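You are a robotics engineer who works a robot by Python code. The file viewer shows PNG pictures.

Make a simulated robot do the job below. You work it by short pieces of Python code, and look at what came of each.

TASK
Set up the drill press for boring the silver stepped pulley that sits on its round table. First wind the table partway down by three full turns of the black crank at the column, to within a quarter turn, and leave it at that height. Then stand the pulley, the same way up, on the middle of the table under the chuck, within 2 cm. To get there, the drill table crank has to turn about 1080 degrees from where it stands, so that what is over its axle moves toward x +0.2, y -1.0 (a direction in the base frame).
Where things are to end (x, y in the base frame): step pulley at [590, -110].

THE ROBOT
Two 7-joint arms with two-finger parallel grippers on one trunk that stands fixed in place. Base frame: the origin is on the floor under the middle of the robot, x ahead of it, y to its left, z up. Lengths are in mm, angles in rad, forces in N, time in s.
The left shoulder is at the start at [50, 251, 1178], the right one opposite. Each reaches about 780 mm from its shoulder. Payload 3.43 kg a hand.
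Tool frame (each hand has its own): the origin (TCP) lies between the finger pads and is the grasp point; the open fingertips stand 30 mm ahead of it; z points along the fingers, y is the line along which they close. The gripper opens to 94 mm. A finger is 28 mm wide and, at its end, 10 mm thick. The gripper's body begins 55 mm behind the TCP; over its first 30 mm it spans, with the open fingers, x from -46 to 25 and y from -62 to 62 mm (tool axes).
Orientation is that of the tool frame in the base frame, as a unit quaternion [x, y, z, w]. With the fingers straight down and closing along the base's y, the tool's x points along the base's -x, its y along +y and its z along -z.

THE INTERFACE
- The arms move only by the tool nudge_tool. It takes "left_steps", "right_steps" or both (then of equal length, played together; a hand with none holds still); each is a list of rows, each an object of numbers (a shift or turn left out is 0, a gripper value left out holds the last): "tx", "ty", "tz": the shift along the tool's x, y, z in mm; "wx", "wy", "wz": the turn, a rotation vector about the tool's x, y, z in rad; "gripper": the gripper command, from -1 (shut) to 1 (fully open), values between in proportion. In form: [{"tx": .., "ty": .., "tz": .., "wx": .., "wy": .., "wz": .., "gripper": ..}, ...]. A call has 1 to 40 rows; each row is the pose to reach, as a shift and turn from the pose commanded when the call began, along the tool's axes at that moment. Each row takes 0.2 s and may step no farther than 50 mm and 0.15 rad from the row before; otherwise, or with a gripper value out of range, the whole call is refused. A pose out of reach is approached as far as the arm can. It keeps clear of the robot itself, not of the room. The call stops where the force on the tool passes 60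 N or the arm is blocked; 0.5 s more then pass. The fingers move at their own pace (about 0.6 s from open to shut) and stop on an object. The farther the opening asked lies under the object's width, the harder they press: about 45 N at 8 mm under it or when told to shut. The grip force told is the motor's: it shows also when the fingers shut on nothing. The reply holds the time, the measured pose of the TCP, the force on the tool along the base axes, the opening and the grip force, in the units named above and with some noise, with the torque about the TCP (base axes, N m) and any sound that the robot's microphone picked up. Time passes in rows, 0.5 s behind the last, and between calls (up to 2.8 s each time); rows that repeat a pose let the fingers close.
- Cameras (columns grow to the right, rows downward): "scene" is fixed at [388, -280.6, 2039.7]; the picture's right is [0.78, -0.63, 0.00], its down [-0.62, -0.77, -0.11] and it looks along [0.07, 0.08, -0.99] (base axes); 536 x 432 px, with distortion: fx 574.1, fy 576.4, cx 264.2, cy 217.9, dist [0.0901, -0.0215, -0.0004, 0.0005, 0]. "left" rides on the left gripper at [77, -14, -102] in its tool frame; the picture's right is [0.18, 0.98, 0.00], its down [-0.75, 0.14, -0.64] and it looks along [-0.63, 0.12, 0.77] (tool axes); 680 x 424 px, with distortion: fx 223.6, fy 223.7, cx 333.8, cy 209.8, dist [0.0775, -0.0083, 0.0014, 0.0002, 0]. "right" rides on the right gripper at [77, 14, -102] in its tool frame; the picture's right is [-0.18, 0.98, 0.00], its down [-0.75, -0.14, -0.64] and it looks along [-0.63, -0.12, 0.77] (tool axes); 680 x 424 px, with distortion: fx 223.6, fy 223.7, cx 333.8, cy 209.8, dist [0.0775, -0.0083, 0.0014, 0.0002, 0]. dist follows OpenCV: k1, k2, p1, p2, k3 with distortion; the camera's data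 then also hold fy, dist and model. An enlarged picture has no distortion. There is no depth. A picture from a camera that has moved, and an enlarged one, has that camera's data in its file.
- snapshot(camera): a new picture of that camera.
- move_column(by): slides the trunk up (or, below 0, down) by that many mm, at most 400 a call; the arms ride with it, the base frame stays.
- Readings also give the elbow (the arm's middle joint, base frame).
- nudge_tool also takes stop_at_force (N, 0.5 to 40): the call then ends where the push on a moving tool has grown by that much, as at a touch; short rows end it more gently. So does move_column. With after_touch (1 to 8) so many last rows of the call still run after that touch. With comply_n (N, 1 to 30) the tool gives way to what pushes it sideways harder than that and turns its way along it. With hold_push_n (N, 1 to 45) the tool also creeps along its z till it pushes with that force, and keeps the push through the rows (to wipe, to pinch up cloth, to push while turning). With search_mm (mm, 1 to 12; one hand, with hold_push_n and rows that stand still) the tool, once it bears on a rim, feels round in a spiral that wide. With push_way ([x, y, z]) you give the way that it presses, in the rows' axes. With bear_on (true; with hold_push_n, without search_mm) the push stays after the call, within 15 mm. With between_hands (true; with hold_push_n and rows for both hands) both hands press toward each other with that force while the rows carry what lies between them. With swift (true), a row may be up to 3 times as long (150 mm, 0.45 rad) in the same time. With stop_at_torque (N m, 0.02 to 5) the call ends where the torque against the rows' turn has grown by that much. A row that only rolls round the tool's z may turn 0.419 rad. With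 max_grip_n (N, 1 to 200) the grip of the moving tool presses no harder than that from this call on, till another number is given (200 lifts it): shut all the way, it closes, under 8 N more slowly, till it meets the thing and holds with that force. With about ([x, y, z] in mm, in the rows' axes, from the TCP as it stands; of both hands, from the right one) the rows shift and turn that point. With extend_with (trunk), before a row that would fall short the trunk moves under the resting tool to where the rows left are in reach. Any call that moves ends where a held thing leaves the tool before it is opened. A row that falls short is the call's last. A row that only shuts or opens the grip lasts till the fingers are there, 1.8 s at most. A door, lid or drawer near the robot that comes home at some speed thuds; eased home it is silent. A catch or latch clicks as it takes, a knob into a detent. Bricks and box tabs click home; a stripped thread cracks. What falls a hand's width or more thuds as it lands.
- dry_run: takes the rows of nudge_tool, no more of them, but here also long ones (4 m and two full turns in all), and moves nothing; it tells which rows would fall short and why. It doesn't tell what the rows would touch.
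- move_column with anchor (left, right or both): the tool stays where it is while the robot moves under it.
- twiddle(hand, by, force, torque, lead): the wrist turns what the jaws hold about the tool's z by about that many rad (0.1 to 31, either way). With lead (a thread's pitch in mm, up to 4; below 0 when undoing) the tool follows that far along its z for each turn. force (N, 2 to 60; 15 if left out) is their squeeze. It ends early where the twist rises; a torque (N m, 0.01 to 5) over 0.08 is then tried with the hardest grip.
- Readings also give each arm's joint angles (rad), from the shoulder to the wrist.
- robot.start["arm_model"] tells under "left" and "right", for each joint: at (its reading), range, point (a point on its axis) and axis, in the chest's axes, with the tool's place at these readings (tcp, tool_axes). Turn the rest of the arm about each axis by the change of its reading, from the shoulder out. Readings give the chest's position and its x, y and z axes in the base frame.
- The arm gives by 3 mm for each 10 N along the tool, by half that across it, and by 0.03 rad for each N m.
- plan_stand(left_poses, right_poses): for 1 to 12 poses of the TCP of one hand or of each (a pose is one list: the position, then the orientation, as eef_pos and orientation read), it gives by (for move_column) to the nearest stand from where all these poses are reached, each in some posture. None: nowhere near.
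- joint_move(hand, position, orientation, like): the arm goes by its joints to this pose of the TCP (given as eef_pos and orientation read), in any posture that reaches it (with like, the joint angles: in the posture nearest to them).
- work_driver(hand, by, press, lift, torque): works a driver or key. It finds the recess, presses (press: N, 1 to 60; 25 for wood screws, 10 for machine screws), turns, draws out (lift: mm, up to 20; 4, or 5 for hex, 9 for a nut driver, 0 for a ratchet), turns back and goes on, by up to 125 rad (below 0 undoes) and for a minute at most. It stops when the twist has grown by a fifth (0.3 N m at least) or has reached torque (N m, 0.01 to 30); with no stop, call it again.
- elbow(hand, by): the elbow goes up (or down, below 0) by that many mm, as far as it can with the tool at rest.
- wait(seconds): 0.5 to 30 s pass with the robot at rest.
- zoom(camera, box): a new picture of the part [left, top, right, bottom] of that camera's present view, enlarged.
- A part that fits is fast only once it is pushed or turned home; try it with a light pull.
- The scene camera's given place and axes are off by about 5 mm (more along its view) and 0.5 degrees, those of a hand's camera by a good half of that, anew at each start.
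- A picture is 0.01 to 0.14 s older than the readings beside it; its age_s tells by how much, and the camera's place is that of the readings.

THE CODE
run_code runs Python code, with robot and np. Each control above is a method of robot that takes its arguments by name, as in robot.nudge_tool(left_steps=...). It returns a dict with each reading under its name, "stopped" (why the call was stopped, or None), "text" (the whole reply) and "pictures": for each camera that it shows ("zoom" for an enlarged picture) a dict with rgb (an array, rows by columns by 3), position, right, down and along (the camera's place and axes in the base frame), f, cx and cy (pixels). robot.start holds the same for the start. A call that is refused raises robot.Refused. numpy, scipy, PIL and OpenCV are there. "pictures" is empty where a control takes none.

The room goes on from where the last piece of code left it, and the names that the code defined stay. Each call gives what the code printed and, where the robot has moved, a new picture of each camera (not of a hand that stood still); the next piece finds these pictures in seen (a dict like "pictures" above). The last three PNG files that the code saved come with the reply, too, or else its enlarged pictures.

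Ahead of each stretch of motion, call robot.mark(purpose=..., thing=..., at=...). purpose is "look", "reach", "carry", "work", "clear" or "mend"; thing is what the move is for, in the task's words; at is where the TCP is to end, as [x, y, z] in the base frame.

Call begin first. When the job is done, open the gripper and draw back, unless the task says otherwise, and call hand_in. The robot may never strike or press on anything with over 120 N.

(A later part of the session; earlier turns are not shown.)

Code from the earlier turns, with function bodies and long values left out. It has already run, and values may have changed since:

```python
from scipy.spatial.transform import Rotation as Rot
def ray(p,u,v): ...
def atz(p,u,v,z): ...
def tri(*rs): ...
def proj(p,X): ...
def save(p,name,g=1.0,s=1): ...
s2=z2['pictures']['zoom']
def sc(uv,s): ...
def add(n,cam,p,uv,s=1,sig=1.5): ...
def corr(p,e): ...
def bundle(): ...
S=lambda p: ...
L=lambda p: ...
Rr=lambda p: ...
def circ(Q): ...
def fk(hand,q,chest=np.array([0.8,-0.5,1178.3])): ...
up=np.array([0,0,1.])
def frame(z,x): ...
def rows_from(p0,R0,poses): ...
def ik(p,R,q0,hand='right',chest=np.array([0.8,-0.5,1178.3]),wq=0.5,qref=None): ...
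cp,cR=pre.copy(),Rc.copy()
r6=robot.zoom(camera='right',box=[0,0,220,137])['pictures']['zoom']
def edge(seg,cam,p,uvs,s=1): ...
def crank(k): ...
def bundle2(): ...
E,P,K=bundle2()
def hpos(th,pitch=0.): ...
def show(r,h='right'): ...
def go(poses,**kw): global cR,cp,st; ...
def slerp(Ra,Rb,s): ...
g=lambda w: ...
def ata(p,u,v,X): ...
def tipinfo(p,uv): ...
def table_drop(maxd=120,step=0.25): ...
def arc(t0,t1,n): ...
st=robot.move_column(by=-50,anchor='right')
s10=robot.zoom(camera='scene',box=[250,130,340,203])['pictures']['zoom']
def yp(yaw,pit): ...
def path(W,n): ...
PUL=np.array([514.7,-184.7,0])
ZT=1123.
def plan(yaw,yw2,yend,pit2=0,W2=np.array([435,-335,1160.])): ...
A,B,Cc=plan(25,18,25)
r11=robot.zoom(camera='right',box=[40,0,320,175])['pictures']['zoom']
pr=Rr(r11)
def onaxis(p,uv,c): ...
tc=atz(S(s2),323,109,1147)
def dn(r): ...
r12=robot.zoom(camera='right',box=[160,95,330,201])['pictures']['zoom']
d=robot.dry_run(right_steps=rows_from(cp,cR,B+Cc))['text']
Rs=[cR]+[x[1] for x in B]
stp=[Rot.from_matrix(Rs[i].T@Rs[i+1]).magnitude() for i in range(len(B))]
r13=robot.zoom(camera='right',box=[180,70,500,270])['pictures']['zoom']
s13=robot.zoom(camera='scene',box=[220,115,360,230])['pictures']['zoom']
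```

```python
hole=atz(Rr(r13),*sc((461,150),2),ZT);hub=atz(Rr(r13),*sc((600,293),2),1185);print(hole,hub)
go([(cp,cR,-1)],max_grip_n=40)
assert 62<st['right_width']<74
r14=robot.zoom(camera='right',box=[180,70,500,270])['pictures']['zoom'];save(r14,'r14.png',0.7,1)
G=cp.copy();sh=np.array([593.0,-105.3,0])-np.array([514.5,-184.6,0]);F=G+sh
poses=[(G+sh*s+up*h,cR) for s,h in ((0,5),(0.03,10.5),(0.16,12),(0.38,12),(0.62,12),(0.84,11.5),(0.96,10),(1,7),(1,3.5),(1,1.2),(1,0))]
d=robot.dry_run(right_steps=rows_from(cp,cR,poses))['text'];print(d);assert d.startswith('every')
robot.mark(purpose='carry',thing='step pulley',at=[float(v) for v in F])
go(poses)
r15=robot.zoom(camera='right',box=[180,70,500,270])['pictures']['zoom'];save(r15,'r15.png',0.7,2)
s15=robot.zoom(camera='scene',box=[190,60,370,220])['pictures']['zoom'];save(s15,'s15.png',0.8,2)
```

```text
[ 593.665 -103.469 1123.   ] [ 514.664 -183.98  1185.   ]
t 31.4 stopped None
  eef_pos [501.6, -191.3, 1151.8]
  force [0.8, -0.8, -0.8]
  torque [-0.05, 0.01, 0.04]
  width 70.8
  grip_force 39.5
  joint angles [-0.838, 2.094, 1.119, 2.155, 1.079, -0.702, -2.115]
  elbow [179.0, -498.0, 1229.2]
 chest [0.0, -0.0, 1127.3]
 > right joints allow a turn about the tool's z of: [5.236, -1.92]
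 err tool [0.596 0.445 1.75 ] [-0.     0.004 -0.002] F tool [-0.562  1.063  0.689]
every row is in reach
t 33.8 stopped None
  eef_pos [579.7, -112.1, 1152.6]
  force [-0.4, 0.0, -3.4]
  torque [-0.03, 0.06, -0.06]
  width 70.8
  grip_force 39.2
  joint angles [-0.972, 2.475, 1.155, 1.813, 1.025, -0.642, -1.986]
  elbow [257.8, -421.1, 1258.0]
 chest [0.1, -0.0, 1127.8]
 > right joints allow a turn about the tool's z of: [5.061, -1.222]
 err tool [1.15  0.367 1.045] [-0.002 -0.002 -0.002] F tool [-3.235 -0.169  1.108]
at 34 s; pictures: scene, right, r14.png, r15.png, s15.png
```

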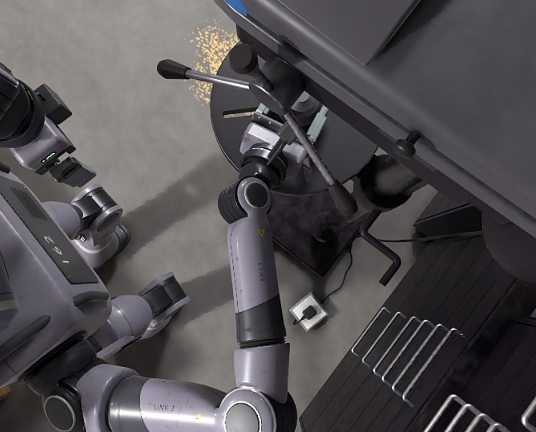

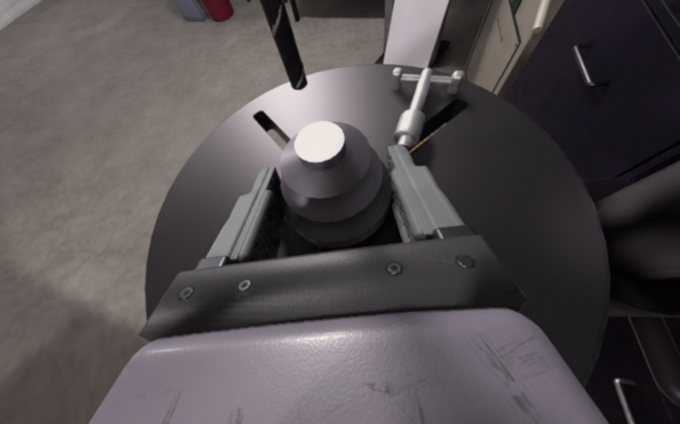

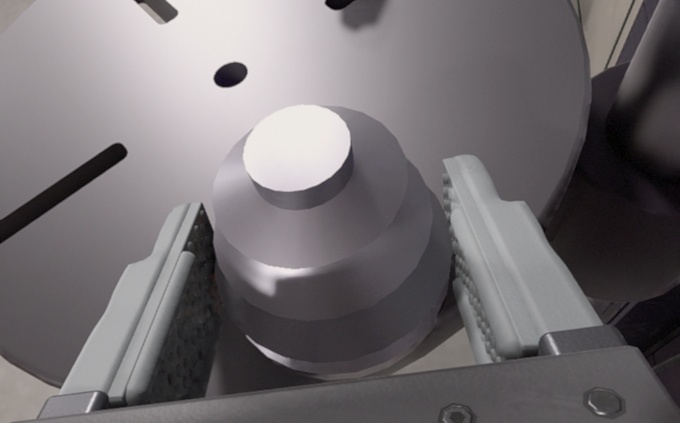

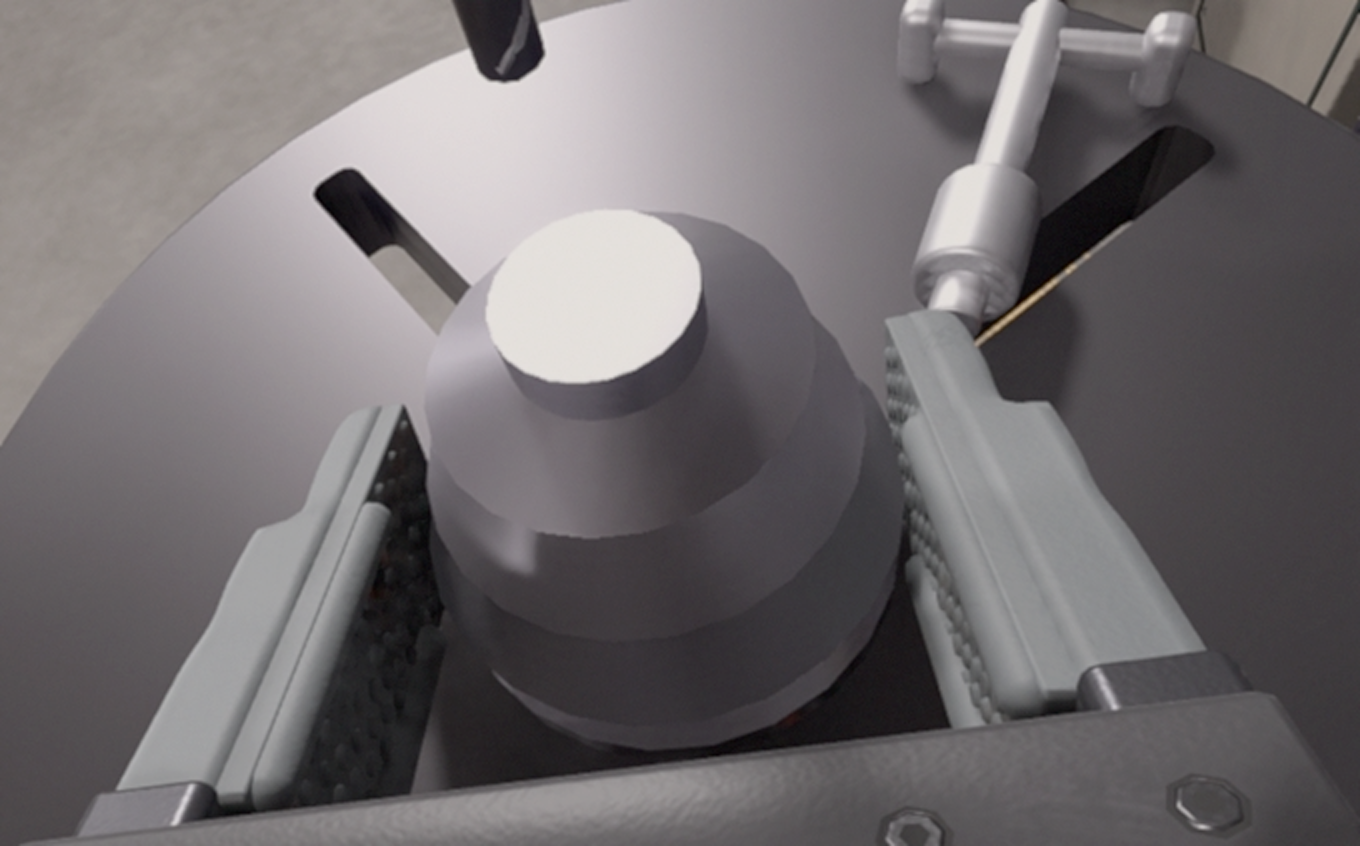

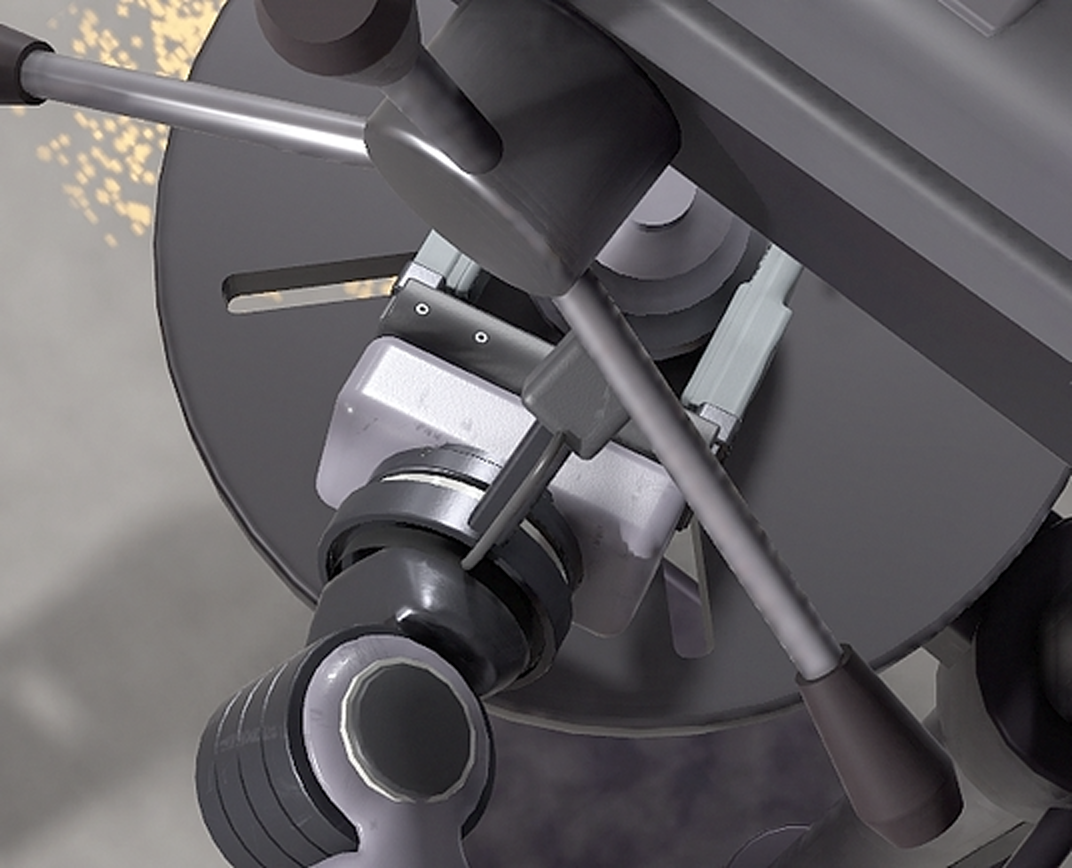

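```python
go([(cp-1.6*up,cR)])
assert st['right_force'][2]>-2.2
dr=np.array([np.cos(np.radians(25)),np.sin(np.radians(25)),0])
poses=[(cp,cR,1.0)]+[(cp-dr*s+up*h,cR,1.0) for s,h in ((10,3),(35,10),(68,18),(98,23),(115,25))]
d=robot.dry_run(right_steps=rows_from(cp,cR,poses))['text'];print(d);assert d.startswith('every')
robot.mark(purpose='clear',thing='step pulley',at=[float(v) for v in poses[-1][0]])
go(poses)
r16=robot.zoom(camera='right',box=[180,0,460,175])['pictures']['zoom'];save(r16,'r16.png',0.7,2)
p=table_drop(40)
s16=robot.zoom(camera='scene',box=[140,40,440,300])['pictures']['zoom'];save(s16,'s16.png',0.8,2)
```

```text
t 34.2 stopped None
  eef_pos [579.8, -112.0, 1152.6]
  force [1.2, -1.1, 0.5]
  torque [-0.06, 0.07, 0.01]
  width 70.8
  grip_force 39.8
  joint angles [-0.974, 2.477, 1.157, 1.813, 1.019, -0.641, -1.983]
  elbow [258.1, -422.0, 1259.6]
 chest [-0.7, -0.9, 1127.5]
 > right joints allow a turn about the tool's z of: [5.061, -1.222]
 err tool [2.656 0.319 0.49 ] [ 0.001  0.002 -0.003] F tool [0.716 1.504 0.353]
every row is in reach
t 36.1 stopped None
  eef_pos [473.6, -161.0, 1175.4]
  force [-0.3, 0.7, 0.9]
  torque [-0.02, -0.03, 0.02]
  width 93.8
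  grip_force 0.0
  joint angles [-0.778, 2.157, 1.18, 2.217, 1.115, -0.801, -2.018]
  elbow [178.6, -488.0, 1250.3]
 chest [0.2, -0.2, 1126.8]
 > right joints allow a turn about the tool's z of: [5.061, -1.571]
 err tool [-0.166 -0.154 -0.355] [ 0.001  0.001 -0.003] F tool [ 0.826 -0.761 -0.359]
[('hole', 8.0, -0.275), ('slot', 23.5, 0.97), ('pulley', -10.0, -0.38)]
at 36 s; pictures: scene, right, r16.png, s16.png
```

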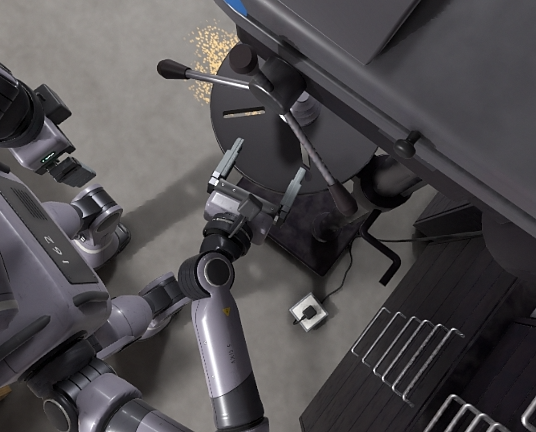

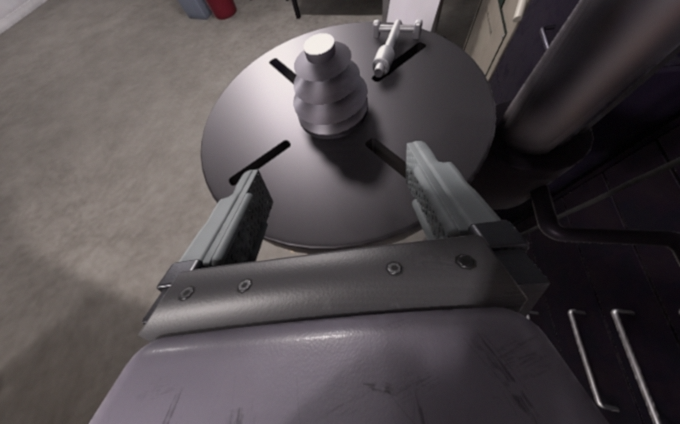

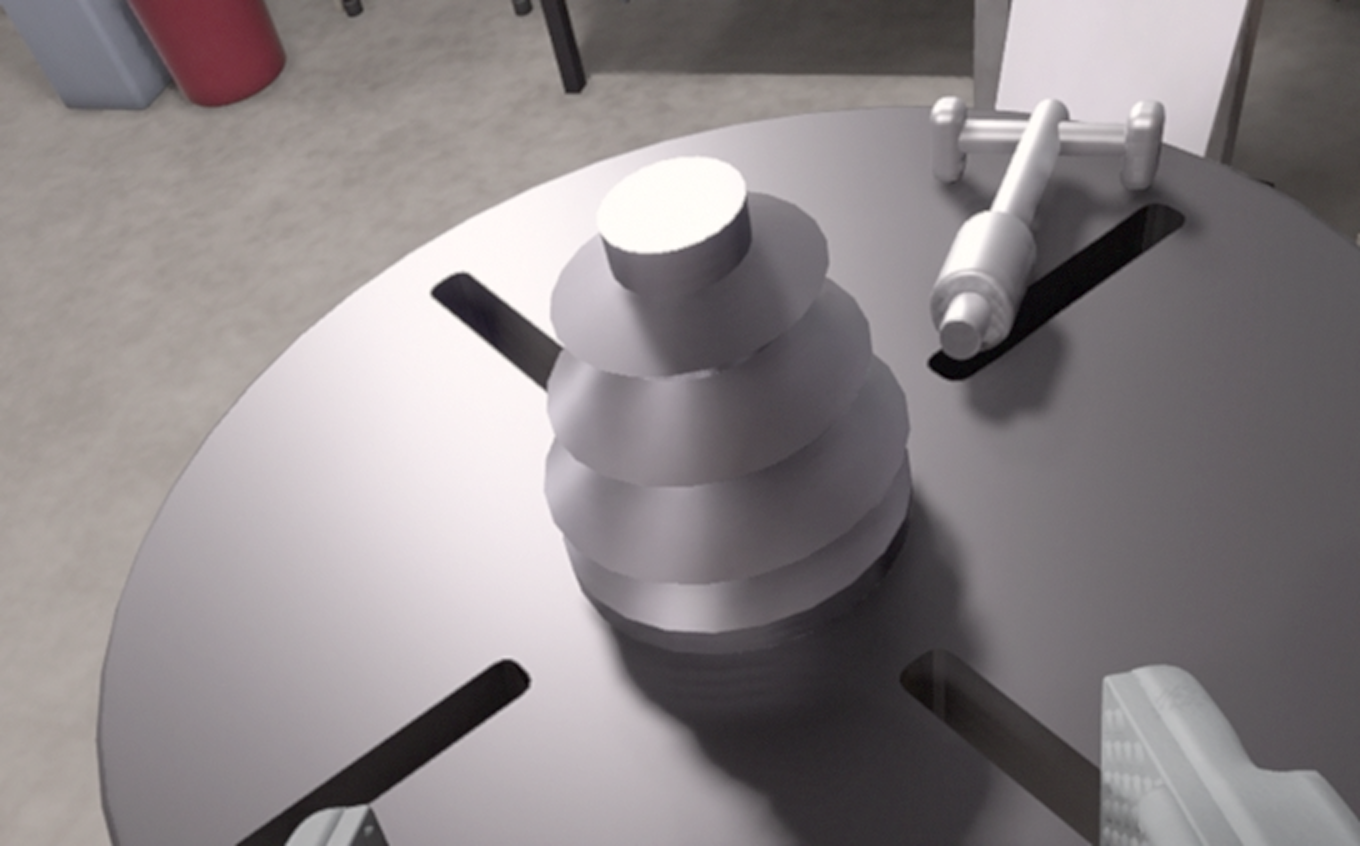

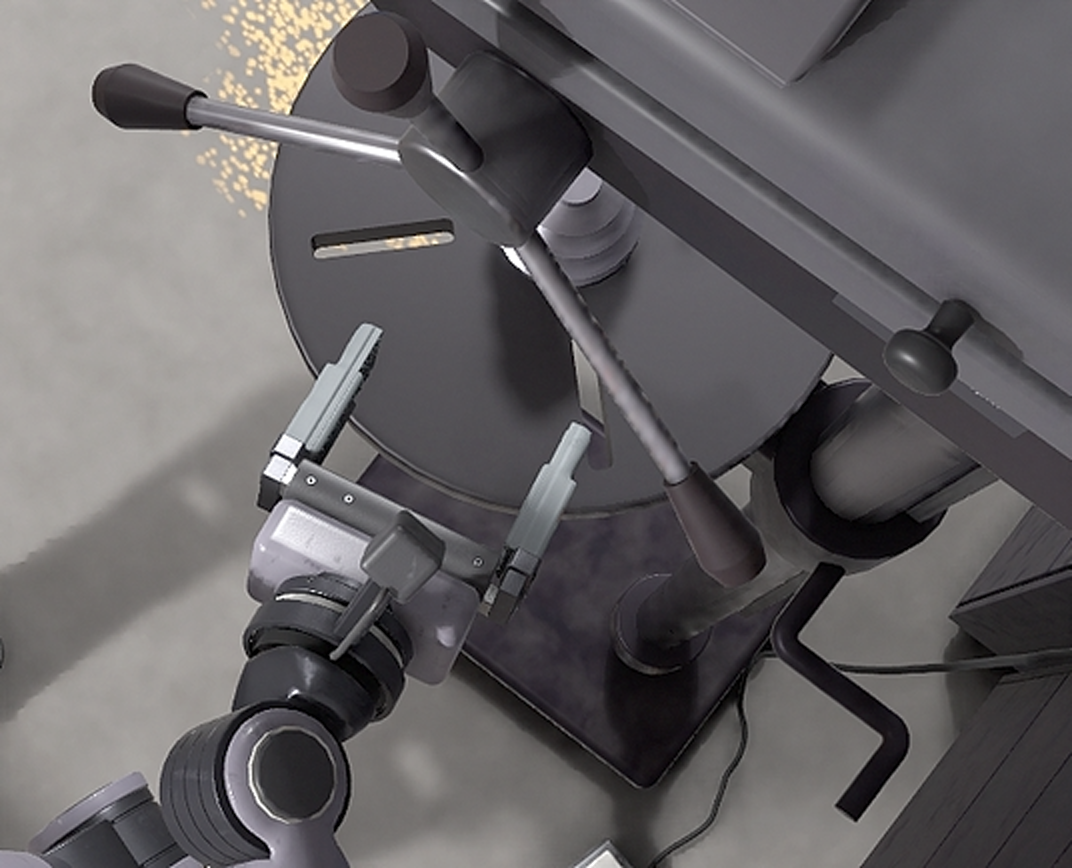

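```python
h=atz(Rr(r16),*sc((672,204),2),1185);print('hub',h,'to centre',np.linalg.norm((h-tc)[:2]),'to goal',np.linalg.norm(h[:2]-[590,-110]))
print('key',atz(Rr(r16),*sc((959,340),2),1132.5))
t=ata(S(s16),*sc((847,812),2),P['tip']);print('crank tip',t,proj(S(s16),[524.3,-417.8,1050.2])*2+.5)
```

```text
hub [ 593.478 -105.009 1185.   ] to centre 0.27221852899799676 to goal 6.083283933996677
key [ 639.678 -138.67  1132.5  ]
crank tip [ 524.11  -416.932 1059.313] [[844.892 812.747]]
at 36 s; pictures: none, as the robot has not moved
```

Request:
hand_in()

```text
Handed in.
```

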